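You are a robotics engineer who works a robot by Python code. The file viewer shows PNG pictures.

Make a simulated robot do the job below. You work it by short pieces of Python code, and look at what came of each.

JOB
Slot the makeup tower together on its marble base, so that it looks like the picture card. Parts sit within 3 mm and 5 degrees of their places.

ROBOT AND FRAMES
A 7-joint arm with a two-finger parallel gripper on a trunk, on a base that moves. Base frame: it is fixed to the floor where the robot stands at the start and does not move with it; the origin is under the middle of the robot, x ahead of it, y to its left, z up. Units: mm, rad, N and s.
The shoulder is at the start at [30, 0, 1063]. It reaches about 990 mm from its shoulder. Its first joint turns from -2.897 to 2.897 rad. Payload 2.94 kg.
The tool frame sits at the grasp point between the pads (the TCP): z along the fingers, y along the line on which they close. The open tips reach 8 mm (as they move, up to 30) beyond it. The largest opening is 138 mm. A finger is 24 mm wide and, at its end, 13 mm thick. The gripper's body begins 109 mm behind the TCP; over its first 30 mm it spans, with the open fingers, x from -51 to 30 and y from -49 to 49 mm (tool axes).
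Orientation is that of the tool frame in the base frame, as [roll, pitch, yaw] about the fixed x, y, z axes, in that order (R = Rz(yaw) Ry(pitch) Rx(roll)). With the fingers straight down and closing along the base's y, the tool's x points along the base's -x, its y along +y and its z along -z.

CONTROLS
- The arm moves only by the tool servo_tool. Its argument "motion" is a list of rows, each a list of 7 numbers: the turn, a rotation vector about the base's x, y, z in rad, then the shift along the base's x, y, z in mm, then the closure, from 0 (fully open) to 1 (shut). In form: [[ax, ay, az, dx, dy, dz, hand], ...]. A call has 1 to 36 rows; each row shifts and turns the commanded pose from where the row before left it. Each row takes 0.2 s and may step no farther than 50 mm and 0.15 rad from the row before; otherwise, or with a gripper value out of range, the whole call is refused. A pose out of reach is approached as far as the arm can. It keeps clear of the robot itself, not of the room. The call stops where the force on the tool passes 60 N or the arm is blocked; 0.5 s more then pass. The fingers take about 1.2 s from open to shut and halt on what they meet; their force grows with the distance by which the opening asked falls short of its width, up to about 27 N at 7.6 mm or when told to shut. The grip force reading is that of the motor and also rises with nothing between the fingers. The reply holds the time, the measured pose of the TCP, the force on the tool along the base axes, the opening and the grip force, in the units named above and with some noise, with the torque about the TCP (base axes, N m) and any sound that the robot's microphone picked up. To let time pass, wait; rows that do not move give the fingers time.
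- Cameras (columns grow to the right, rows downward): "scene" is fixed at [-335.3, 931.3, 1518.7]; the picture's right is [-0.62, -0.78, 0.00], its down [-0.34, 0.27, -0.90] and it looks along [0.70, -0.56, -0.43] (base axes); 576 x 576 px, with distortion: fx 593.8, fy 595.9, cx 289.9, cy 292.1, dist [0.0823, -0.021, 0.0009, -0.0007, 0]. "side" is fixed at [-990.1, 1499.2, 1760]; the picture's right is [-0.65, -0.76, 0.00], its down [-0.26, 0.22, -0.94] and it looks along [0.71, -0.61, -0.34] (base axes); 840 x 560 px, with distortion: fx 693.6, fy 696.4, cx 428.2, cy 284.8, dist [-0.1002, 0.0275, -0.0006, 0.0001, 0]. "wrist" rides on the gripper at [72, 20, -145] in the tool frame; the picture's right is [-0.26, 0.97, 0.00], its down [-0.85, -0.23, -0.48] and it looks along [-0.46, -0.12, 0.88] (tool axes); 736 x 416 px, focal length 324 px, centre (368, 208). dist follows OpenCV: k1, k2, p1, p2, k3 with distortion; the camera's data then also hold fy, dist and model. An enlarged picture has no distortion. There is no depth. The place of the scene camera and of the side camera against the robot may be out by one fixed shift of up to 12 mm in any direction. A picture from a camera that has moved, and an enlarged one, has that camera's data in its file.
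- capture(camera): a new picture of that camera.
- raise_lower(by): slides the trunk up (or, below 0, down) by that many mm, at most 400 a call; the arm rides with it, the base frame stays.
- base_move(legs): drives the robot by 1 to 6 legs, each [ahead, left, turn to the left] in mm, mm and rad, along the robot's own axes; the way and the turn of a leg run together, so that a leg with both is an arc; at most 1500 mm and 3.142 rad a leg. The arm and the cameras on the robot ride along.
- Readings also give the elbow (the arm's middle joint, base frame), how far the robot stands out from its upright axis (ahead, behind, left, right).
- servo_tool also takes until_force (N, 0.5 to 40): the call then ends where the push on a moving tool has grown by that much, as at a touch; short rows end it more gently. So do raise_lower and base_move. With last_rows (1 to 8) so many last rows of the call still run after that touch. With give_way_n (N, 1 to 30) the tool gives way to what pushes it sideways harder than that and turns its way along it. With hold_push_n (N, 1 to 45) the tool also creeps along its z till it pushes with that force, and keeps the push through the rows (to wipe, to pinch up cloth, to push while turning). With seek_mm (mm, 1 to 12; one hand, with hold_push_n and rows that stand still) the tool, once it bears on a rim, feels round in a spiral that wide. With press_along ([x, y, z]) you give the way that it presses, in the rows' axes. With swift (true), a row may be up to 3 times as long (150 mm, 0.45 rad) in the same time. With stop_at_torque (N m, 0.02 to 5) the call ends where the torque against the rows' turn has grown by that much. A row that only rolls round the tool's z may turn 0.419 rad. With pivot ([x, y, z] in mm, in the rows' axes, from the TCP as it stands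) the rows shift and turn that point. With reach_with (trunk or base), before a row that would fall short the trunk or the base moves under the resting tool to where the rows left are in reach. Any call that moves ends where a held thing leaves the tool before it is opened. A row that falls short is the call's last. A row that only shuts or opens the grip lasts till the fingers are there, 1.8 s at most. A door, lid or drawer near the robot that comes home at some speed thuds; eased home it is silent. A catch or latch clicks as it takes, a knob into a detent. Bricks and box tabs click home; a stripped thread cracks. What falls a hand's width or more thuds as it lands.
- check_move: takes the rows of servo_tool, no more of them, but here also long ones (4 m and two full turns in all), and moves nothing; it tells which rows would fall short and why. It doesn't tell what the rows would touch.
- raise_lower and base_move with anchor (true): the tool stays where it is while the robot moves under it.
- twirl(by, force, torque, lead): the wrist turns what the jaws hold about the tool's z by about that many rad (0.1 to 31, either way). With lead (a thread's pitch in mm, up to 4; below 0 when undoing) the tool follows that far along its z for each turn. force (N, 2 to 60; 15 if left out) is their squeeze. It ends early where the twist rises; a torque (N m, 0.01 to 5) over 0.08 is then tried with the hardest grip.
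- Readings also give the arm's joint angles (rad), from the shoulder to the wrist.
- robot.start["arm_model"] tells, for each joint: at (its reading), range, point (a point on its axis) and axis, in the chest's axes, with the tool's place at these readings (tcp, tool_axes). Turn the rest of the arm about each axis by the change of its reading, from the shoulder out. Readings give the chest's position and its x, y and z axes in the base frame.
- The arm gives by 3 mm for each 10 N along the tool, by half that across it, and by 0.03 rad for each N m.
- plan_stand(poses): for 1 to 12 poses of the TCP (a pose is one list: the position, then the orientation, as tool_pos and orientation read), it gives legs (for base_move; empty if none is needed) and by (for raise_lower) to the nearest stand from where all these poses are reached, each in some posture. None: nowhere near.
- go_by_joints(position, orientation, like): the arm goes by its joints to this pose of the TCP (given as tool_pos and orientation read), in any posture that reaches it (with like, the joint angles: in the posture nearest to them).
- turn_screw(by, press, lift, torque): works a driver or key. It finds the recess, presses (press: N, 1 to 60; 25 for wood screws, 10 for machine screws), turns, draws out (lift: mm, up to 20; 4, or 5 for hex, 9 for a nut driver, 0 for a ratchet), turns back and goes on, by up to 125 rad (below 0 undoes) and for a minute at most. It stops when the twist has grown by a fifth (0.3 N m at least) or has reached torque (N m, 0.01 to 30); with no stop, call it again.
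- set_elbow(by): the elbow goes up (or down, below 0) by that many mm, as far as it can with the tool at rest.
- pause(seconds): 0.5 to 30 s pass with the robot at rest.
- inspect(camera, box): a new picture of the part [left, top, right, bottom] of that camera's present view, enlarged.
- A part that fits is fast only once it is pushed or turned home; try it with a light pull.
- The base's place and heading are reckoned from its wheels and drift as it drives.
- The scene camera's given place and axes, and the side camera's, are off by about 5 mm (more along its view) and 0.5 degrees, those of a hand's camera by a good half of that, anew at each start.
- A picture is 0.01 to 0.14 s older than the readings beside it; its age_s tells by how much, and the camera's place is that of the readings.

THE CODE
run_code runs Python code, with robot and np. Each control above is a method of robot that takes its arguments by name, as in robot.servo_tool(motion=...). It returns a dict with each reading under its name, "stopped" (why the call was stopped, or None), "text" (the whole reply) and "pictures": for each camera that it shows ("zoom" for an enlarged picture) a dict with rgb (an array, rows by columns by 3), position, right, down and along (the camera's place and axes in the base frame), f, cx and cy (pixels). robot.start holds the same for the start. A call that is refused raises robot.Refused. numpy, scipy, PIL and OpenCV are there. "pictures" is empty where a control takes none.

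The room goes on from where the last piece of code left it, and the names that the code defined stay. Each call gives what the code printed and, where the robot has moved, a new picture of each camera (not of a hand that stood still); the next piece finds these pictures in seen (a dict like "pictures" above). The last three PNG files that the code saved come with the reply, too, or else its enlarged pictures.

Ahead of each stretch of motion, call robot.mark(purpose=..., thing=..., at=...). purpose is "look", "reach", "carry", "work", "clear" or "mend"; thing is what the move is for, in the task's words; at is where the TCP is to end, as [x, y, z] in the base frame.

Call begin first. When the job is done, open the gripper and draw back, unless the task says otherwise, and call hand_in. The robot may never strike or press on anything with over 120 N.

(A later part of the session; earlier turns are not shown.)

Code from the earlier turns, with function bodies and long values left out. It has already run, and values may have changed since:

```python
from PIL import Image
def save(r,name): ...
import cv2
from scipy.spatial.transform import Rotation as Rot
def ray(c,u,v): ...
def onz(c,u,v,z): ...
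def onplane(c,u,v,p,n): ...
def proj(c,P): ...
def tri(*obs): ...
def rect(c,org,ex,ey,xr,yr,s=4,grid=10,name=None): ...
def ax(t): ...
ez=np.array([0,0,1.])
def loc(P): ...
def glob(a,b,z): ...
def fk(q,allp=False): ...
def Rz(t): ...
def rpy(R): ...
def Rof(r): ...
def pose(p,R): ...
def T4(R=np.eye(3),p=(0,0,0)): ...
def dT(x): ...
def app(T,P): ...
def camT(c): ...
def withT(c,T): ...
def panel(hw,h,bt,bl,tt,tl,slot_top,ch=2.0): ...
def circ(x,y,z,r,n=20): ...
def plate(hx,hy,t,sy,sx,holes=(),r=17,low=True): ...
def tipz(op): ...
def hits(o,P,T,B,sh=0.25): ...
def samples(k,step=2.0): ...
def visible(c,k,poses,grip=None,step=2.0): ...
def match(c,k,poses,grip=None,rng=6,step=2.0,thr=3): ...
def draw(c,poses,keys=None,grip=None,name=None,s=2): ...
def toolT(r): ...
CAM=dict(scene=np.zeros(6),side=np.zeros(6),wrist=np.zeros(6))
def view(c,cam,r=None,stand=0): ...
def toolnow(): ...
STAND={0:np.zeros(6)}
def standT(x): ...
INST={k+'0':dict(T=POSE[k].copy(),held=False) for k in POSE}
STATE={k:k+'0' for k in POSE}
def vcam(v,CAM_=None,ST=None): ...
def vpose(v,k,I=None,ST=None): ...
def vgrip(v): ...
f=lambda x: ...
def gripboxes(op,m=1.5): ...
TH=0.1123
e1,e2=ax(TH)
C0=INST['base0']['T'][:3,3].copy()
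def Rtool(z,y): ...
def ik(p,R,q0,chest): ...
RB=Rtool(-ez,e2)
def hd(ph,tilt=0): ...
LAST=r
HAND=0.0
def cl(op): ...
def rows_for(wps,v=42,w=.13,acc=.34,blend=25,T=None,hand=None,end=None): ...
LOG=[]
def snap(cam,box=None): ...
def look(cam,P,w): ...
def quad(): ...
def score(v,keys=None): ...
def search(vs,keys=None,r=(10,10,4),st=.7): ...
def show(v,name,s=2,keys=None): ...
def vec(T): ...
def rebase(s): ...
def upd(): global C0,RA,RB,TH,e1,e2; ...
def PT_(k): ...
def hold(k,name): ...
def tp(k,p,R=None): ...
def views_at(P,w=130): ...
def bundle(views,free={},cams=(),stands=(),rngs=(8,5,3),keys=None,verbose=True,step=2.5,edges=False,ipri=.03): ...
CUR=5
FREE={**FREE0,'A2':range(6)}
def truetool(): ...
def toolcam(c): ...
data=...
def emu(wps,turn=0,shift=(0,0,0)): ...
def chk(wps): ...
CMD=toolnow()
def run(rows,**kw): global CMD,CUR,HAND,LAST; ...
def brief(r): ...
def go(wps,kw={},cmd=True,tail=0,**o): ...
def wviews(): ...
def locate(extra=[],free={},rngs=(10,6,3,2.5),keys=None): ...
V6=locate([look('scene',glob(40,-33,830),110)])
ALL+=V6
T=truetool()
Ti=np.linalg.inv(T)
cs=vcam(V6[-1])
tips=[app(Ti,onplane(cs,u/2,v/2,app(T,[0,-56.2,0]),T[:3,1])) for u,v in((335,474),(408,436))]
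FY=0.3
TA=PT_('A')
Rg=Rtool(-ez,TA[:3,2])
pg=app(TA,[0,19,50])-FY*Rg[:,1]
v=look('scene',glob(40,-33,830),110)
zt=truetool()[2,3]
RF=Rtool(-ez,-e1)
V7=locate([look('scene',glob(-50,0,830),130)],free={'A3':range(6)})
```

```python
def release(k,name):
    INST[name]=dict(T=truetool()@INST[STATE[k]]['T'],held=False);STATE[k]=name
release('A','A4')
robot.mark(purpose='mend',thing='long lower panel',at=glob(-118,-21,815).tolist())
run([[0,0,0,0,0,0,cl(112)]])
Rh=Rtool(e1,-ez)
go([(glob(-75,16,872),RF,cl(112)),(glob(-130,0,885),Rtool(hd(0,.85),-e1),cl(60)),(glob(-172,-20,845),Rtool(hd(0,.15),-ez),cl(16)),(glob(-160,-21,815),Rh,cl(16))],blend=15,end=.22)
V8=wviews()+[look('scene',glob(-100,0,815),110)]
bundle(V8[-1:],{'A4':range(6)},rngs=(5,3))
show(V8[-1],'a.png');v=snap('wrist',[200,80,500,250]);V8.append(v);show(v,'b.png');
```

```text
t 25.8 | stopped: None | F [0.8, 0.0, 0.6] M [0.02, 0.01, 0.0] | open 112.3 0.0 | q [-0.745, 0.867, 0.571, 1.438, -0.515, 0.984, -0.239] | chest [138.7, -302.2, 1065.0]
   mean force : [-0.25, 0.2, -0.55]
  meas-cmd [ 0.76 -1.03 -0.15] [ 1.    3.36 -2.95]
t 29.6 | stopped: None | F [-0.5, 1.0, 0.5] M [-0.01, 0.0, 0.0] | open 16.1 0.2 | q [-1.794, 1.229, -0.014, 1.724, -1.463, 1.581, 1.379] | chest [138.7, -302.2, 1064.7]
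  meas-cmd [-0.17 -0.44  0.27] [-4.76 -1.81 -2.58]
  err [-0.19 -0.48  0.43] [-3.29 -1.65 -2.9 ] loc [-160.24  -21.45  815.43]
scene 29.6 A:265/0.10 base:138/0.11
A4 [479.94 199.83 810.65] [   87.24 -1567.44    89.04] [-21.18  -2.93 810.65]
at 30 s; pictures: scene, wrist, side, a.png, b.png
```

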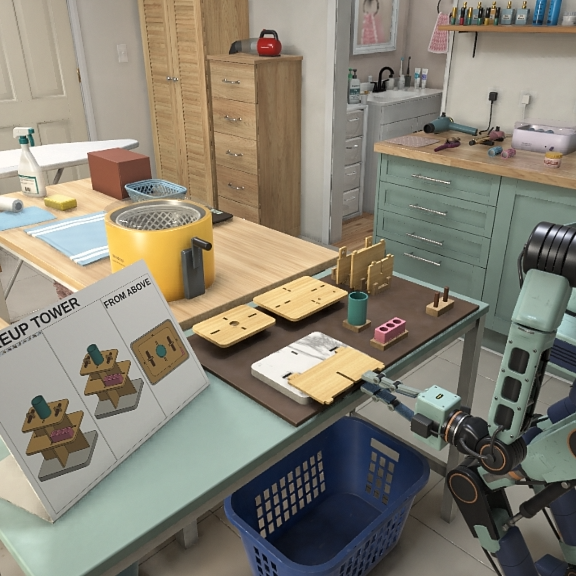

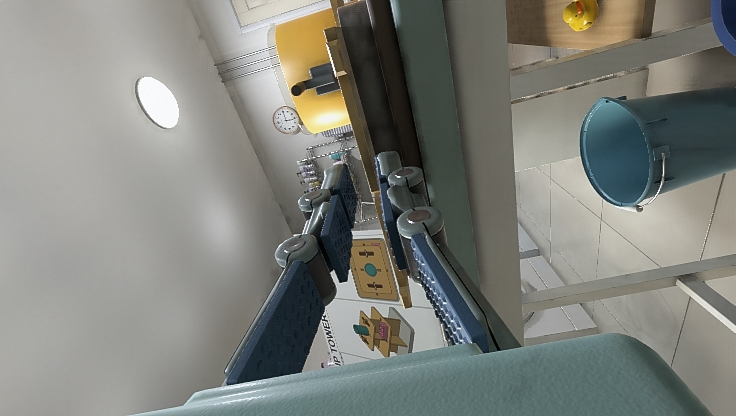

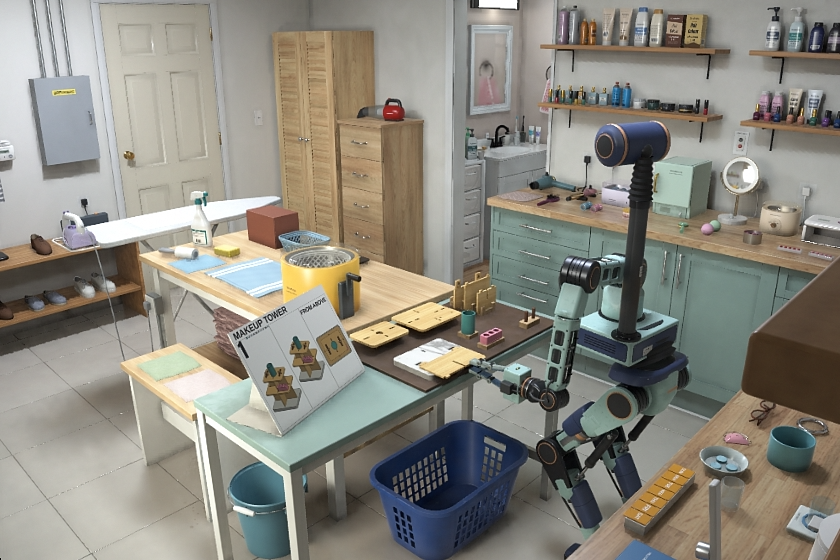

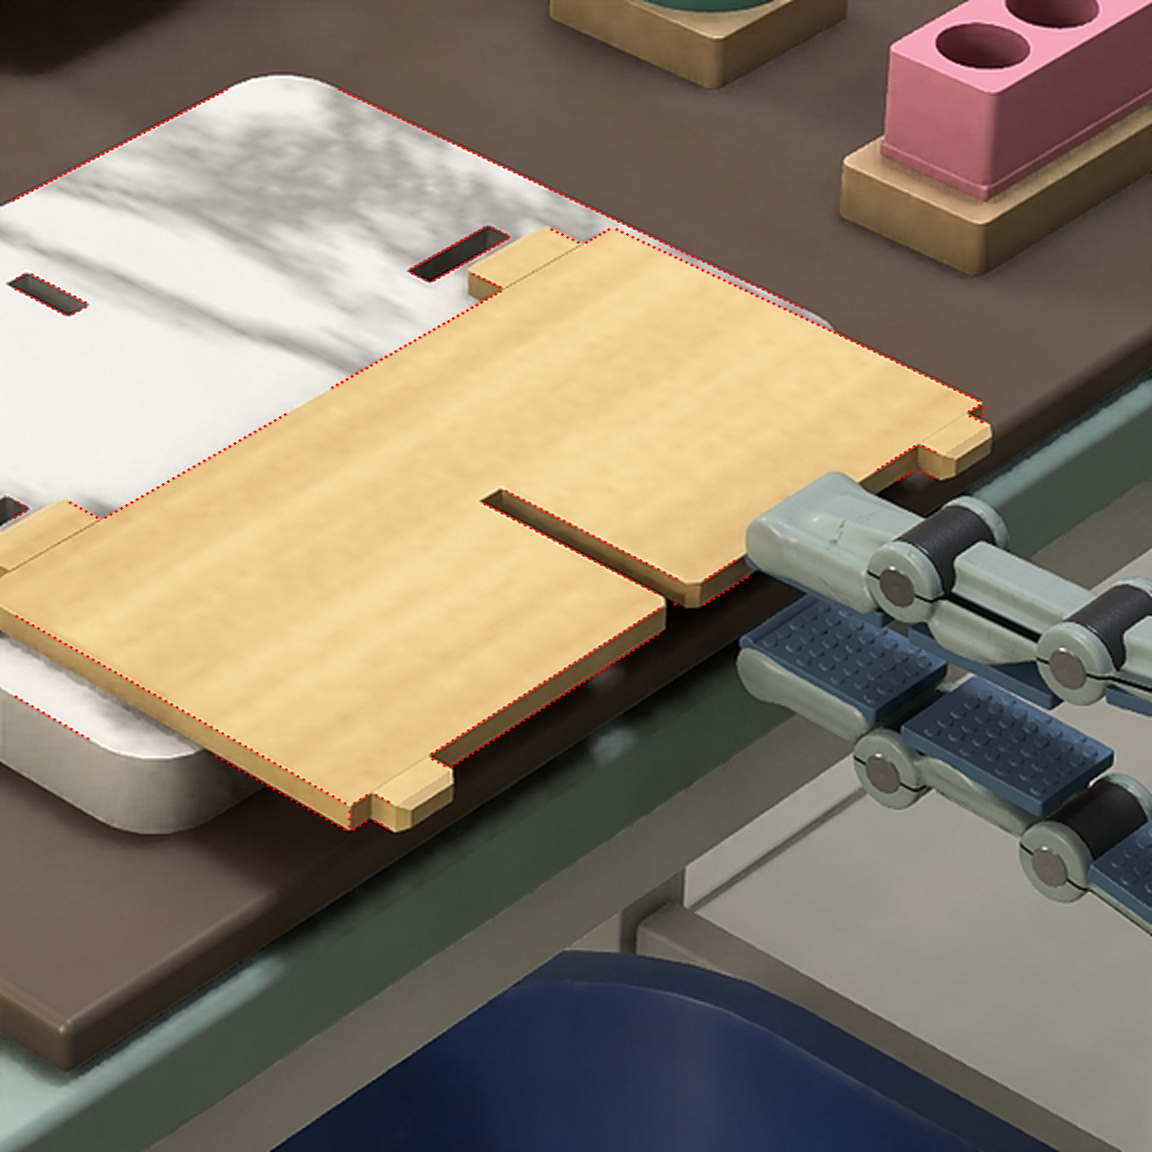

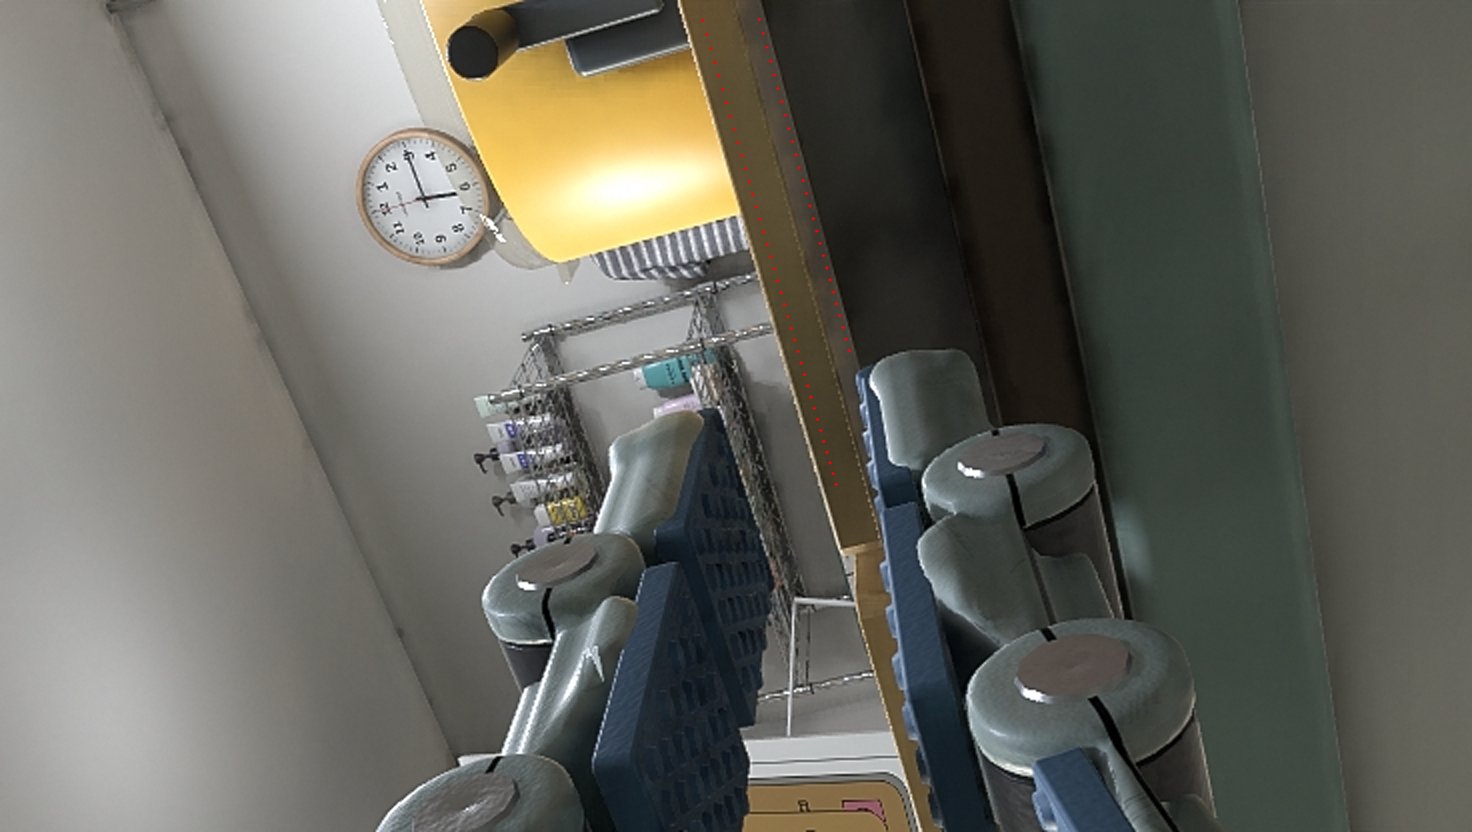

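```python
T=INST['A4']['T'];T[2,3]=C0[2]+3;T[:3,3]+=-1.3*e1+1.5*e2
bundle([V8[4]],{'A4':(1,2,3)},rngs=(5,3))
T=truetool();Ti=np.linalg.inv(T);cs=vcam(V8[4]);cw=vcam(V8[5])
for (u,v_),ex in zip(((896,586),(1067,670),(879,772),(1046,866)),([-13,-20.7,-8.3],[-13,-21.7,-48.3],[-13,21.3,-8.3],[-13,22.3,-48.3])):
    print(app(Ti,onplane(cs,u/2+.25,v_/2+.25,app(T,ex),T[:3,0])),ex)
af=loc(app(PT_('A'),[0,-20,100]))[0];print(af)
for n,(u,v_),a in(('panel top',(770,310),af),('panel under',(808,310),af),('base top',(836,310),-85),('mat top',(975,310),-108),('mat bottom',(1075,310),-108)):
    P=onplane(cw,u/2,v_/2,glob(a,0,0),e1);print(n,app(Ti,P),P[2])
cd=snap('wrist',[260,225,500,361]);Image.fromarray(cv2.resize(np.rot90(cd['c']['rgb'],-1),None,fx=2,fy=2,interpolation=cv2.INTER_CUBIC)).save('a.png')
```

```text
scene 29.6 A:266/0.18 base:137/0.11
A4 [478.39 201.3  812.11] [   86.93 -1567.45    88.74] [-22.55  -1.29 812.11]
[-13.   -20.13  -7.88] [-13, -20.7, -8.3]
[-13.   -20.67 -48.11] [-13, -21.7, -48.3]
[-13.    23.9   -7.04] [-13, 21.3, -8.3]
[-13.    25.1  -47.24] [-13, 22.3, -48.3]
-122.59060732758776
panel top [18.65 -0.01 37.7 ] 815.5494785133378
panel under [17.47  4.33 37.69] 811.2065916841698
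base top [ 5.25  4.76 75.25] 810.7844691090238
mat top [ 7.57 23.59 52.23] 791.9354624322169
mat bottom [ 4.24 35.91 52.21] 779.6011242212629
at 30 s; pictures: a.png
```

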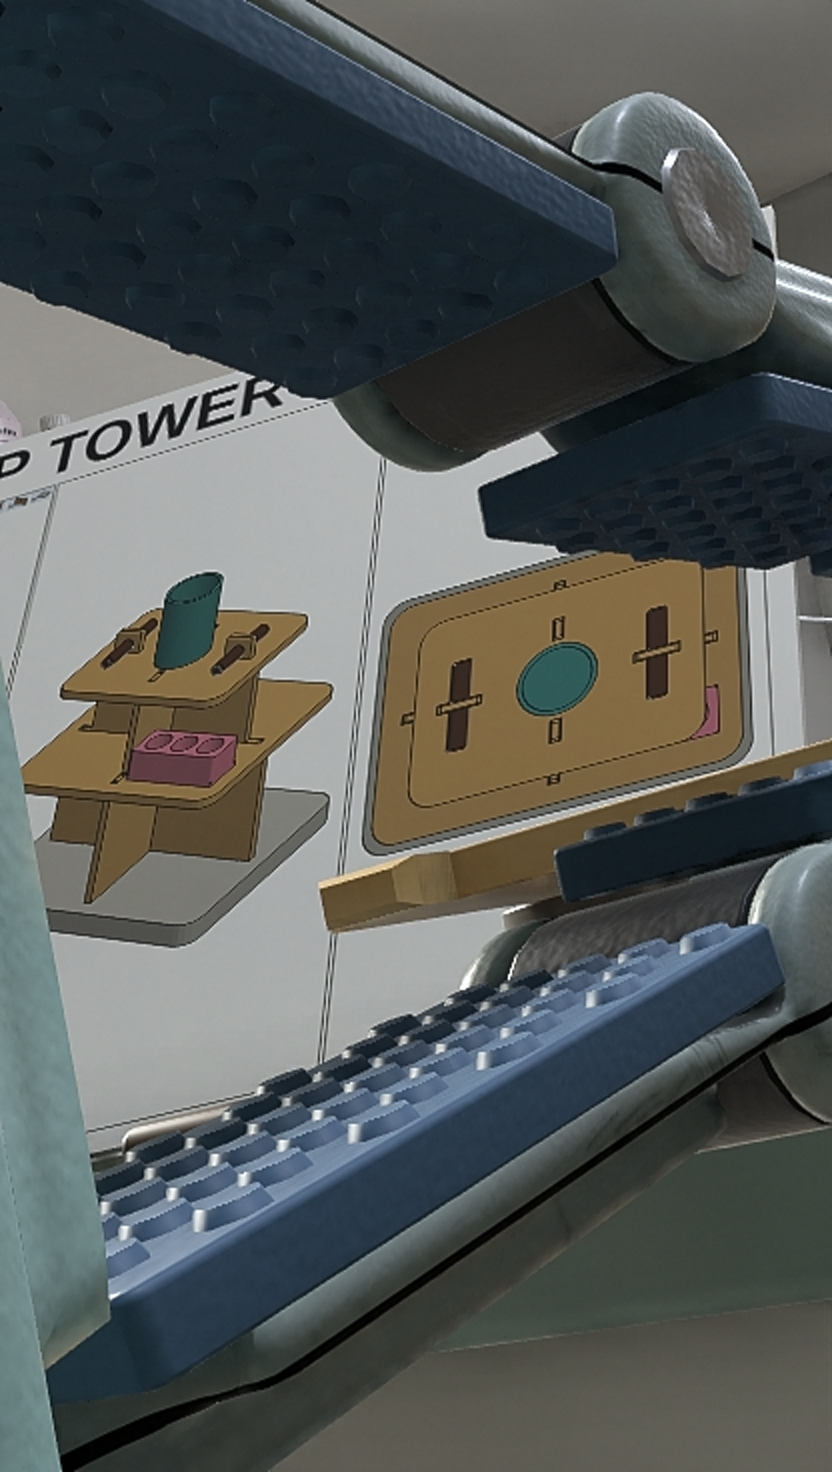

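```python
STAND[CUR][2]-=1.7
go([(glob(-118,-21.5,815),Rh,cl(16))],v=9,kw=dict(until_force=4))
v=snap('wrist',[200,80,500,250]);show(v,'b.png');v=look('scene',glob(-100,0,815),110);show(v,'a.png');
```

```text
t 32.0 | stopped: stopped in row 8: the force on the tool changed by as much as was asked; the commanded pose now lies on the row's line, as far along as the tool got | F [1.3, 0.7, 1.3] M [0.01, -0.04, 0.0] | open 16.1 0.0 | q [-1.749, 1.227, -0.052, 1.731, -1.513, 1.534, 1.382] | chest [138.7, -302.2, 1064.7]
  err [-6.38 -1.12  0.57] [-3.62 -0.52 -1.34] loc [-124.47  -21.89  815.57]
at 32 s; pictures: scene, wrist, side, b.png, a.png
```

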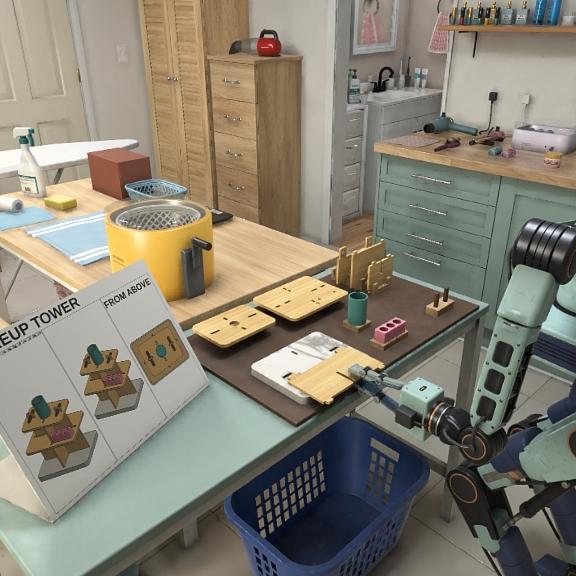

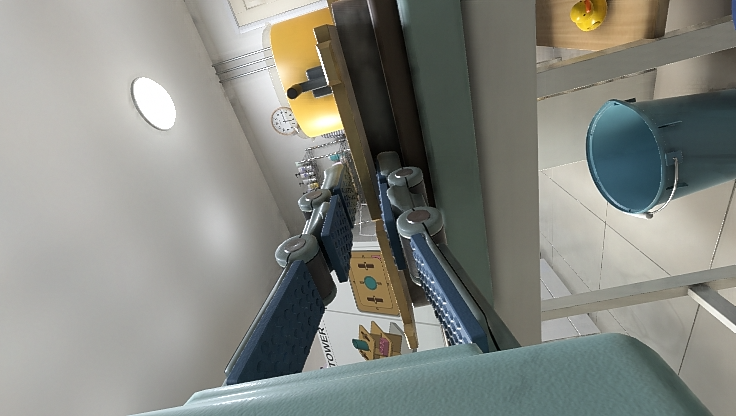

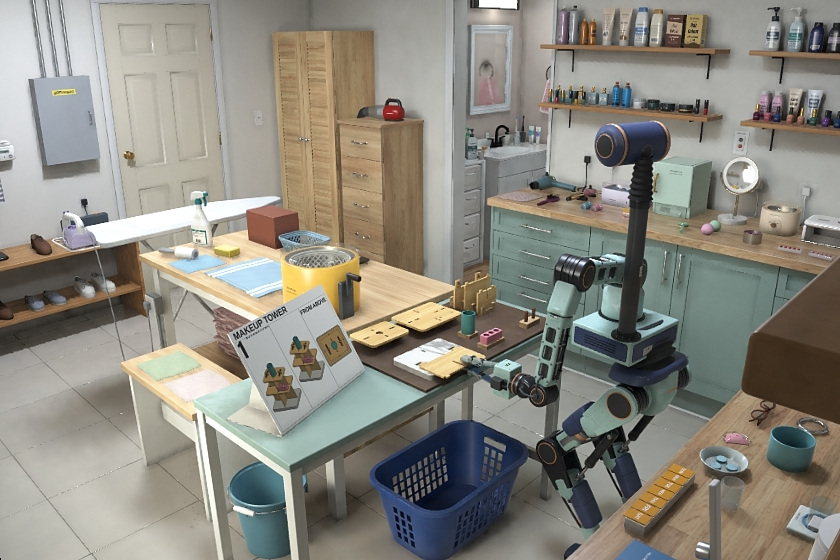

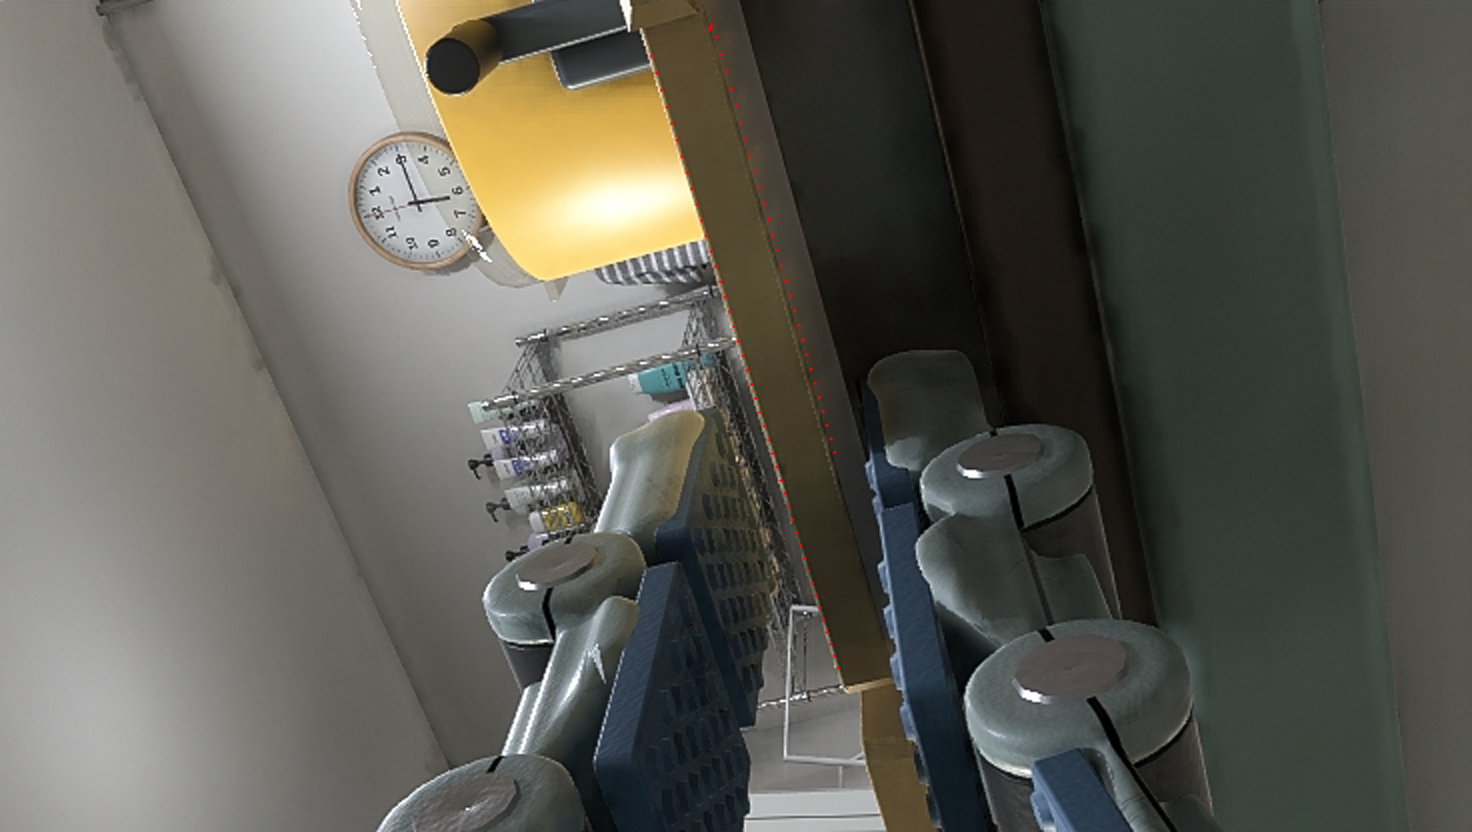

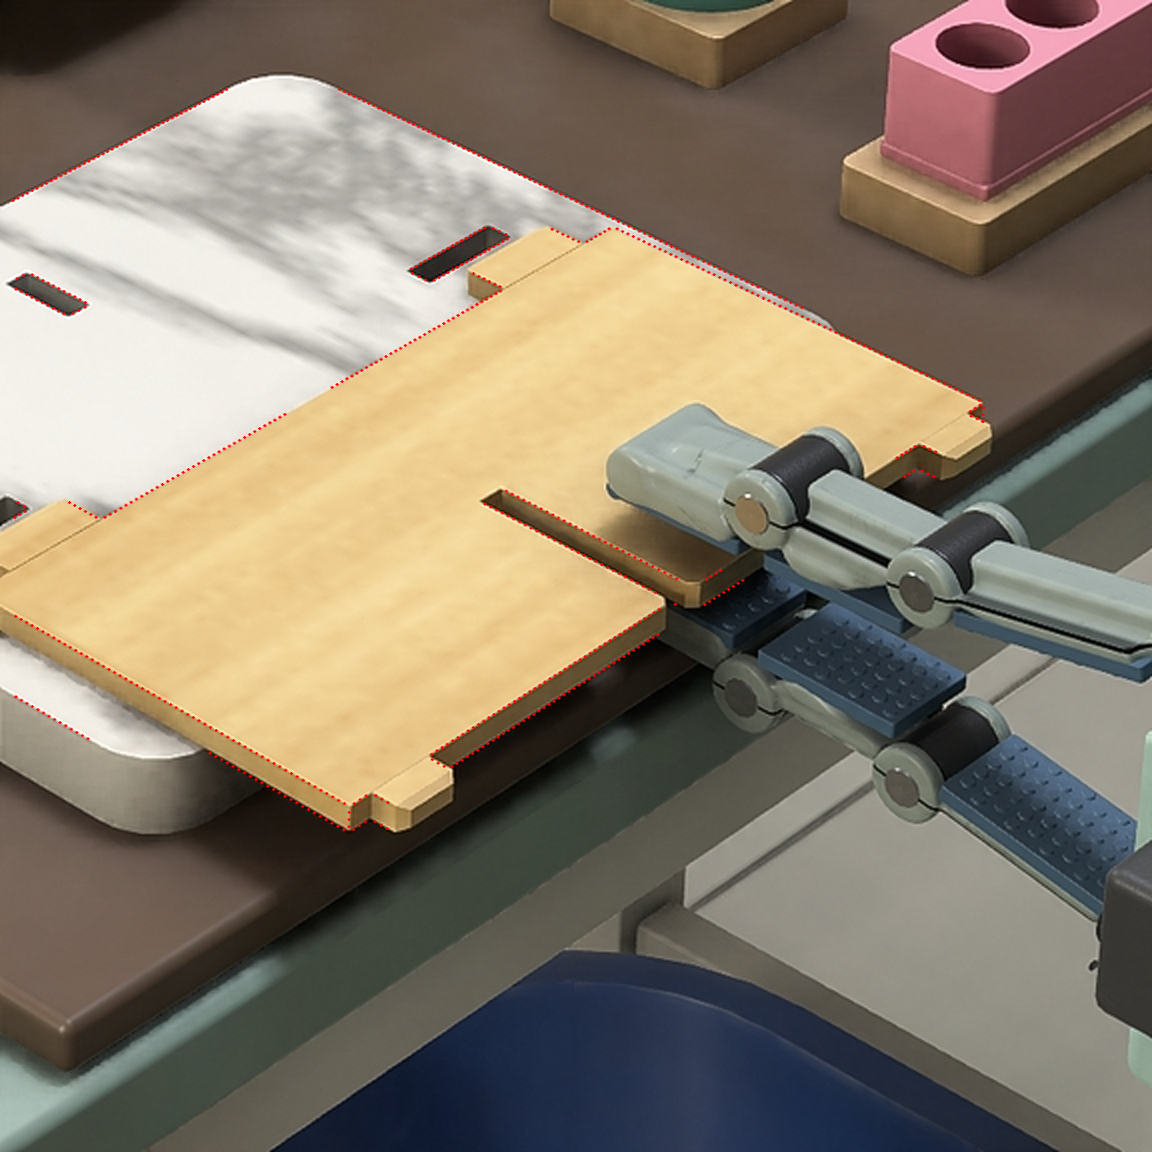

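```python
run([[0,0,0,0,0,0,1.0]])
hold('A','A5');INST['A5']['T'][1,3]=FY
Vg=[snap('wrist',[200,0,560,203]),snap('wrist',[200,180,560,383]),look('scene',glob(-80,0,815),125),look('side',glob(-80,0,815),140)]
bundle(Vg,{'A5':range(6)},keys=['A'],rngs=(12,8,5,3),ipri=.3)
print(INST['A5']['T'])
show(Vg[2],'a.png');show(Vg[0],'b.png');
```

```text
t 32.8 | stopped: None | F [0.6, 0.6, 0.4] M [-0.02, 0.07, -0.04] | open 6.1 26.5 | q [-1.749, 1.227, -0.052, 1.733, -1.513, 1.532, 1.382] | chest [138.7, -302.1, 1064.7]
   mean force : [0.07, 0.17, 0.45]
  meas-cmd [-0.48  0.2  -2.19] [-0.37  2.62 -0.79]
wrist 32.8 A:58/0.43
wrist 32.8 
scene 32.8 A:277/0.29
side 32.8 A:274/0.32
A5 [-19.07   0.87 102.89] [ 2214.04 -2215.21     9.93] 
[[ -0.    -1.    -0.   -19.07]
 [ -1.     0.    -0.01   0.87]
 [  0.01   0.    -1.   102.89]
 [  0.     0.     0.     1.  ]]
at 33 s; pictures: scene, wrist, side, a.png, b.png
```

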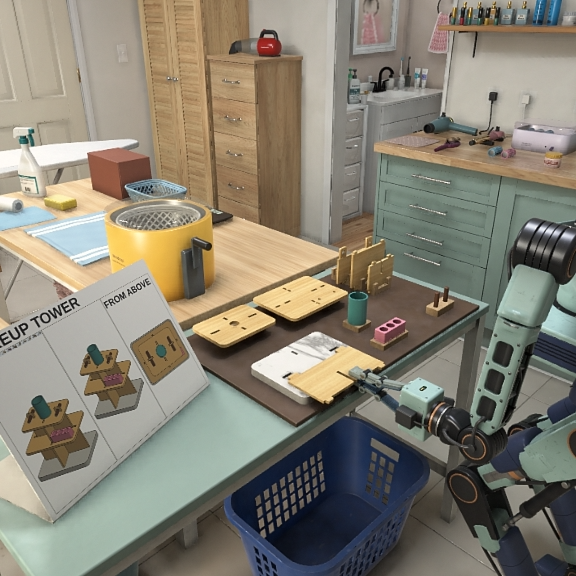

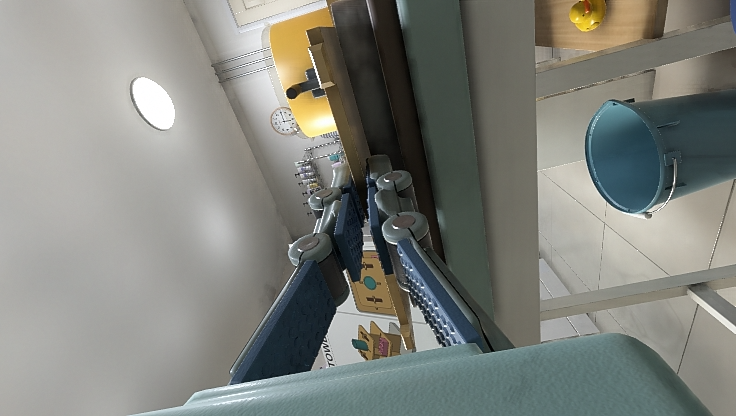

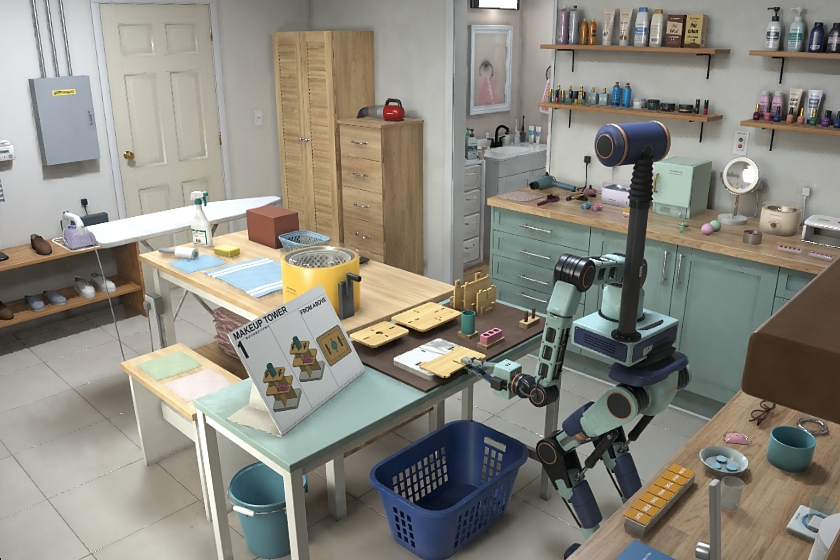

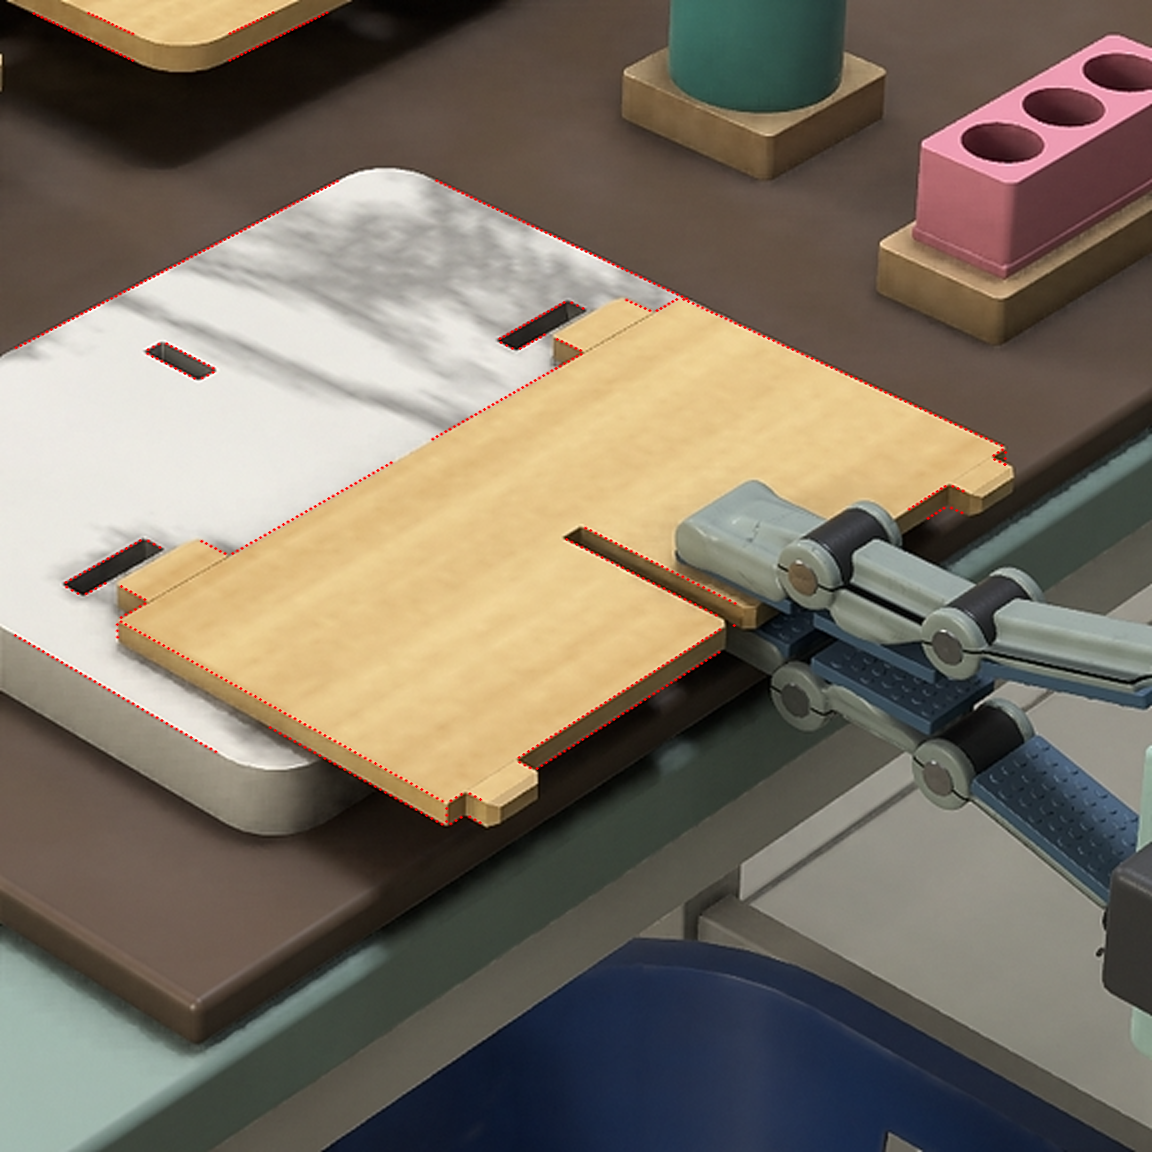

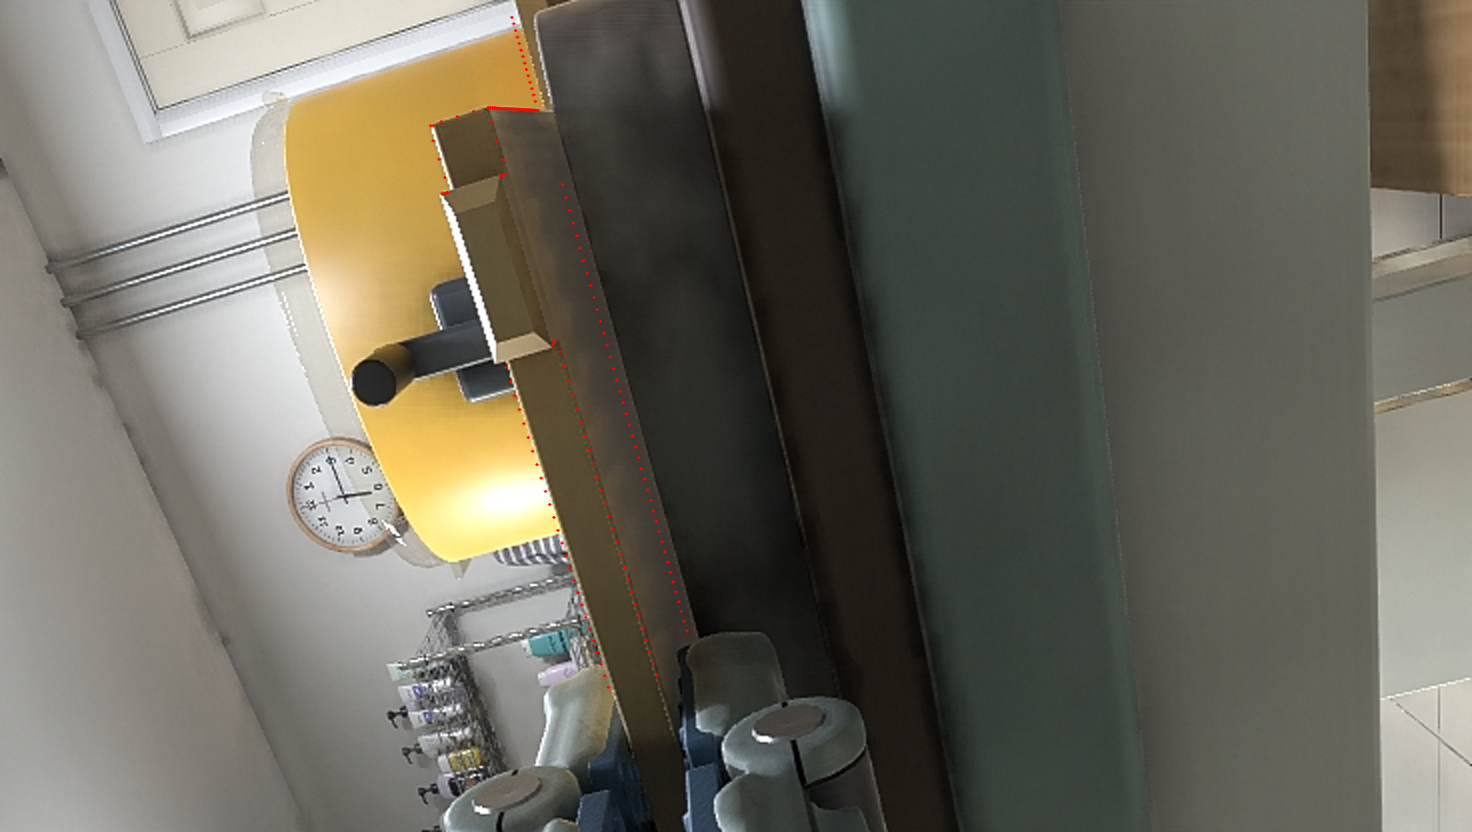

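```python
def Rp(t): return Rot.from_rotvec(-e2*t).as_matrix()@Rz(TH)
robot.mark(purpose='mend',thing='long lower panel',at=tp('A',C0)[0].tolist())
z0=C0[2]
wps=[tp('A',glob(-12,-1,z0+16),Rp(1.5)),tp('A',glob(0,0,z0+24),Rp(1.15)),tp('A',glob(0,0,z0+27),Rp(.75)),tp('A',glob(0,0,z0+29),Rp(.35)),tp('A',glob(0,0,z0+29),Rp(0.03)),tp('A',glob(0,0,z0+20),Rp(0))]
print(chk(wps))
go(wps,v=25,w=.11,blend=8,acc=.3,end=.2)
def fitheld(k,P,w=140,rngs=(12,8,5,3),extra=[]):
    V=[look('scene',P,w),look('side',P,int(w*1.15)),snap('wrist',[170,0,550,215])]+wviews()+extra
    bundle(V[2:],{},stands=(CUR,),keys=[j for j in STATE if j!=k],rngs=(10,6,3),verbose=False)
    bundle(V,{STATE[k]:range(6)},stands=(CUR,),rngs=rngs,ipri=.1)
    rel(k);return V
def rel(k):
    i=INST[STATE[k]];T=truetool()@i['T'] if i['held'] else i['T'];R=Rz(-TH)@T[:3,:3]
    q=np.round(np.arctan2(R[1,0],R[0,0])/(np.pi/2))
    print(k,'at',loc(T[:3,3])-[0,0,C0[2]],'rot mrad (about a,b,z)',Rot.from_matrix(R@Rz(-q*np.pi/2)).as_rotvec()*1000)
V9=fitheld('A',glob(0,0,z0+55))
show(V9[0],'a.png');show(V9[2],'b.png');
```

```text
every row is in reach
t 37.1 | stopped: None | F [0.2, -0.3, 0.1] M [0.01, 0.03, 0.01] | open 6.1 26.0 | q [-0.684, 0.744, 0.489, 1.302, -0.365, 1.171, -0.48] | chest [138.7, -302.1, 1064.7]
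  meas-cmd [-0.17 -1.42 -0.51] [-0.56 -2.47 -3.36]
  err [ 0.1  -1.42 -0.79] [-0.27 -2.43 -1.89] loc [ -0.37 -20.73 931.17]
scene 37.1 A:314/0.24 B:59/0.16 C:52/0.07 D:38/0.24 base:256/0.07 mid:283/0.10 top:151/0.06
side 37.1 A:317/0.26 B:96/0.12 C:178/0.16 D:92/0.13 base:258/0.08 mid:245/0.05 top:354/0.08
wrist 37.1 A:112/0.20 base:202/0.07 top:36/0.05
wrist 37.1 A:112/0.24 base:114/0.09 mid:121/0.06 top:137/0.10
wrist 37.1 A:19/0.12 base:88/0.07
wrist 37.1 A:1/0.06 base:20/0.08 top:296/0.07
wrist 37.1 base:31/0.05
stand 14 [ 0.    0.39 -0.17] [1.37 1.44 2.11]
A5 [-18.7   -0.02 102.97] [-2218.09  2223.81    10.7 ] 
A at [ 1.08  1.27 20.9 ] rot mrad (about a,b,z) [ -1.96 -19.95   1.65]
at 37 s; pictures: scene, wrist, side, a.png, b.png
```

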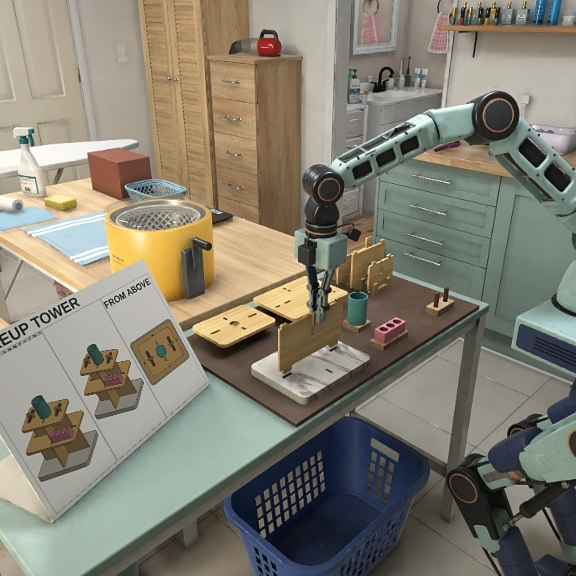

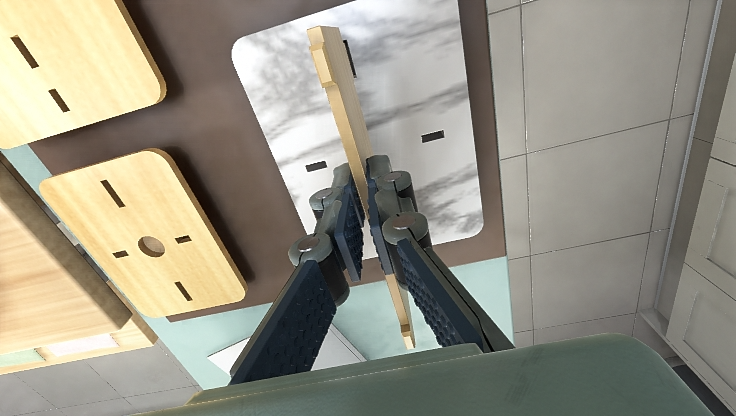

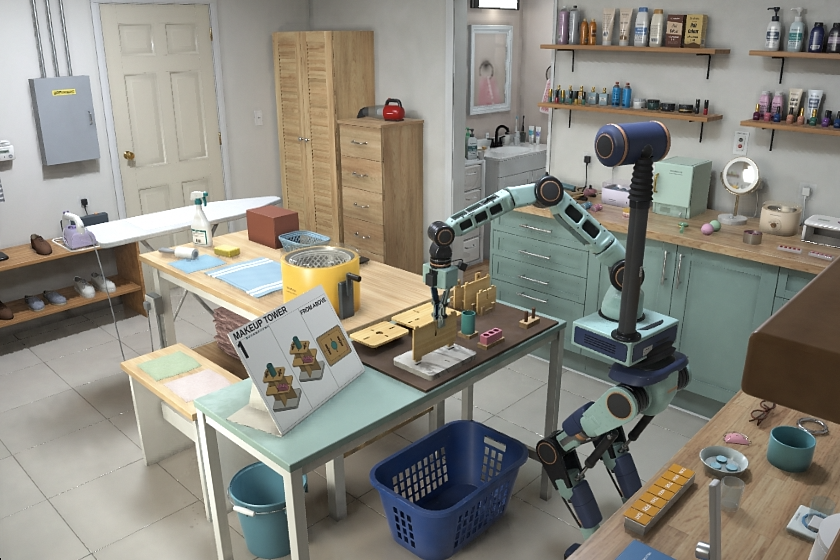

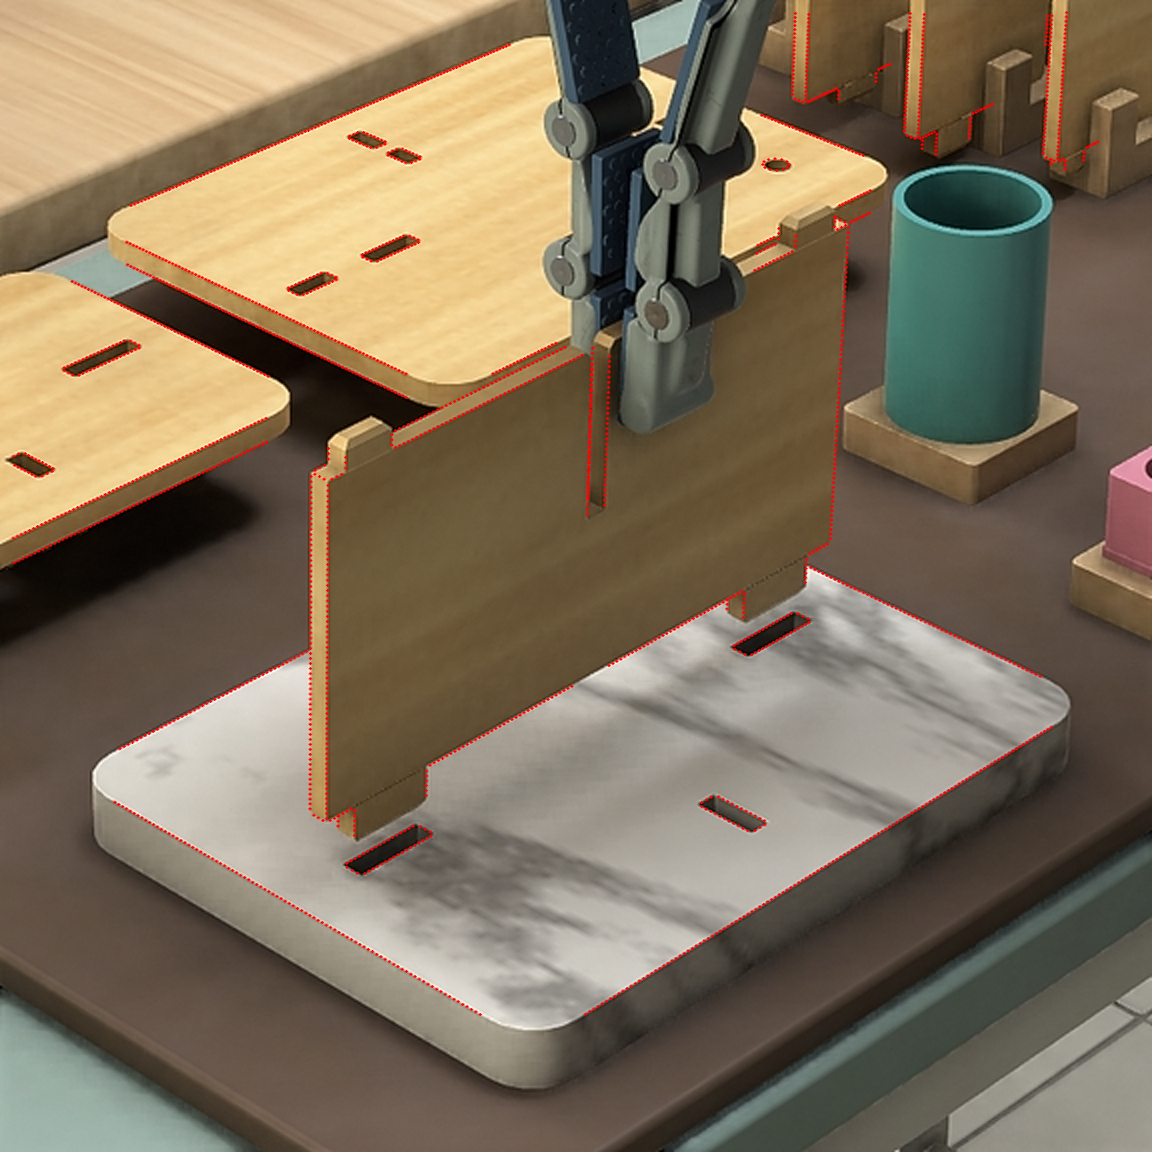

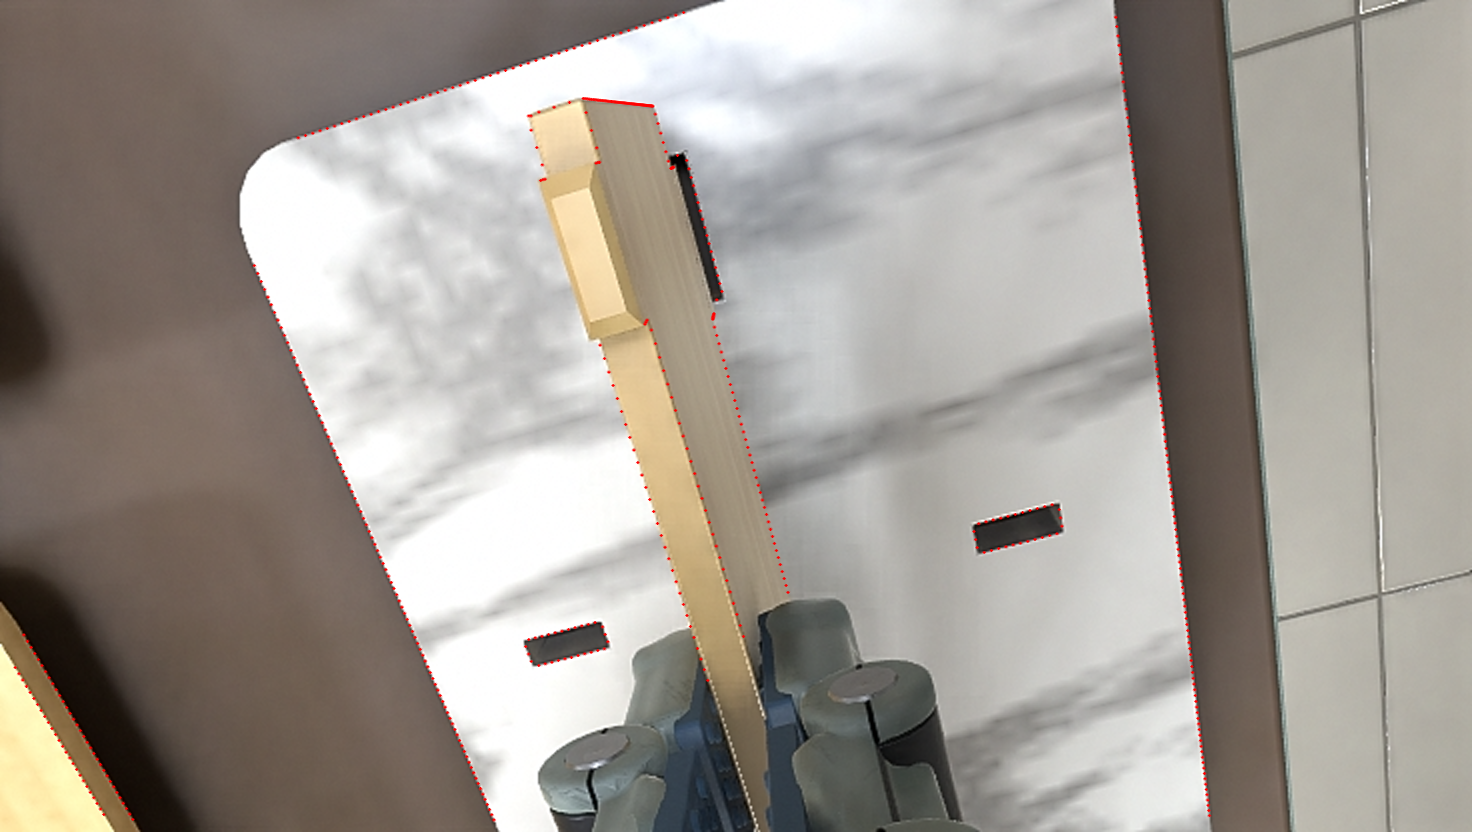

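```python
robot.mark(purpose='carry',thing='long lower panel',at=tp('A',C0)[0].tolist())
go([tp('A',glob(0,0,z0+14.5))],cmd=False,v=5,tail=1)
V10=fitheld('A',glob(0,0,z0+55),rngs=(6,3))
show(V10[0],'a.png');
```

```text
t 38.3 | stopped: None | F [-0.4, 0.1, -0.4] M [-0.01, 0.02, 0.01] | open 6.1 26.3 | q [-0.672, 0.761, 0.494, 1.293, -0.353, 1.175, -0.496] | chest [138.8, -302.1, 1064.7]
  meas-cmd [ 0.29 -0.21 -1.35] [-1.32  0.92 -1.03]
  err [ 0.45  1.22 -0.84] [-0.73  3.38  2.35] loc [  1.06 -17.99 925.65]
scene 38.3 A:314/0.23 B:59/0.15 C:52/0.07 D:38/0.23 base:233/0.06 mid:316/0.10 top:151/0.06
side 38.3 A:318/0.29 B:96/0.12 C:178/0.16 D:86/0.12 base:238/0.07 mid:251/0.05 top:354/0.08
wrist 38.3 A:112/0.19 base:189/0.07 top:21/0.03
wrist 38.3 A:112/0.24 base:102/0.12 mid:114/0.07 top:120/0.12
wrist 38.3 A:19/0.09 base:87/0.08
wrist 38.3 A:1/0.05 base:29/0.10 top:323/0.06
wrist 38.3 base:31/0.05
stand 15 [-0.74 -1.2   0.52] [1.58 2.05 1.06]
A5 [-18.71  -0.03 102.98] [-2217.76  2223.75    10.72] 
A at [-0.51 -0.27 14.44] rot mrad (about a,b,z) [0.12 3.83 1.41]
at 38 s; pictures: scene, wrist, side, a.png
```

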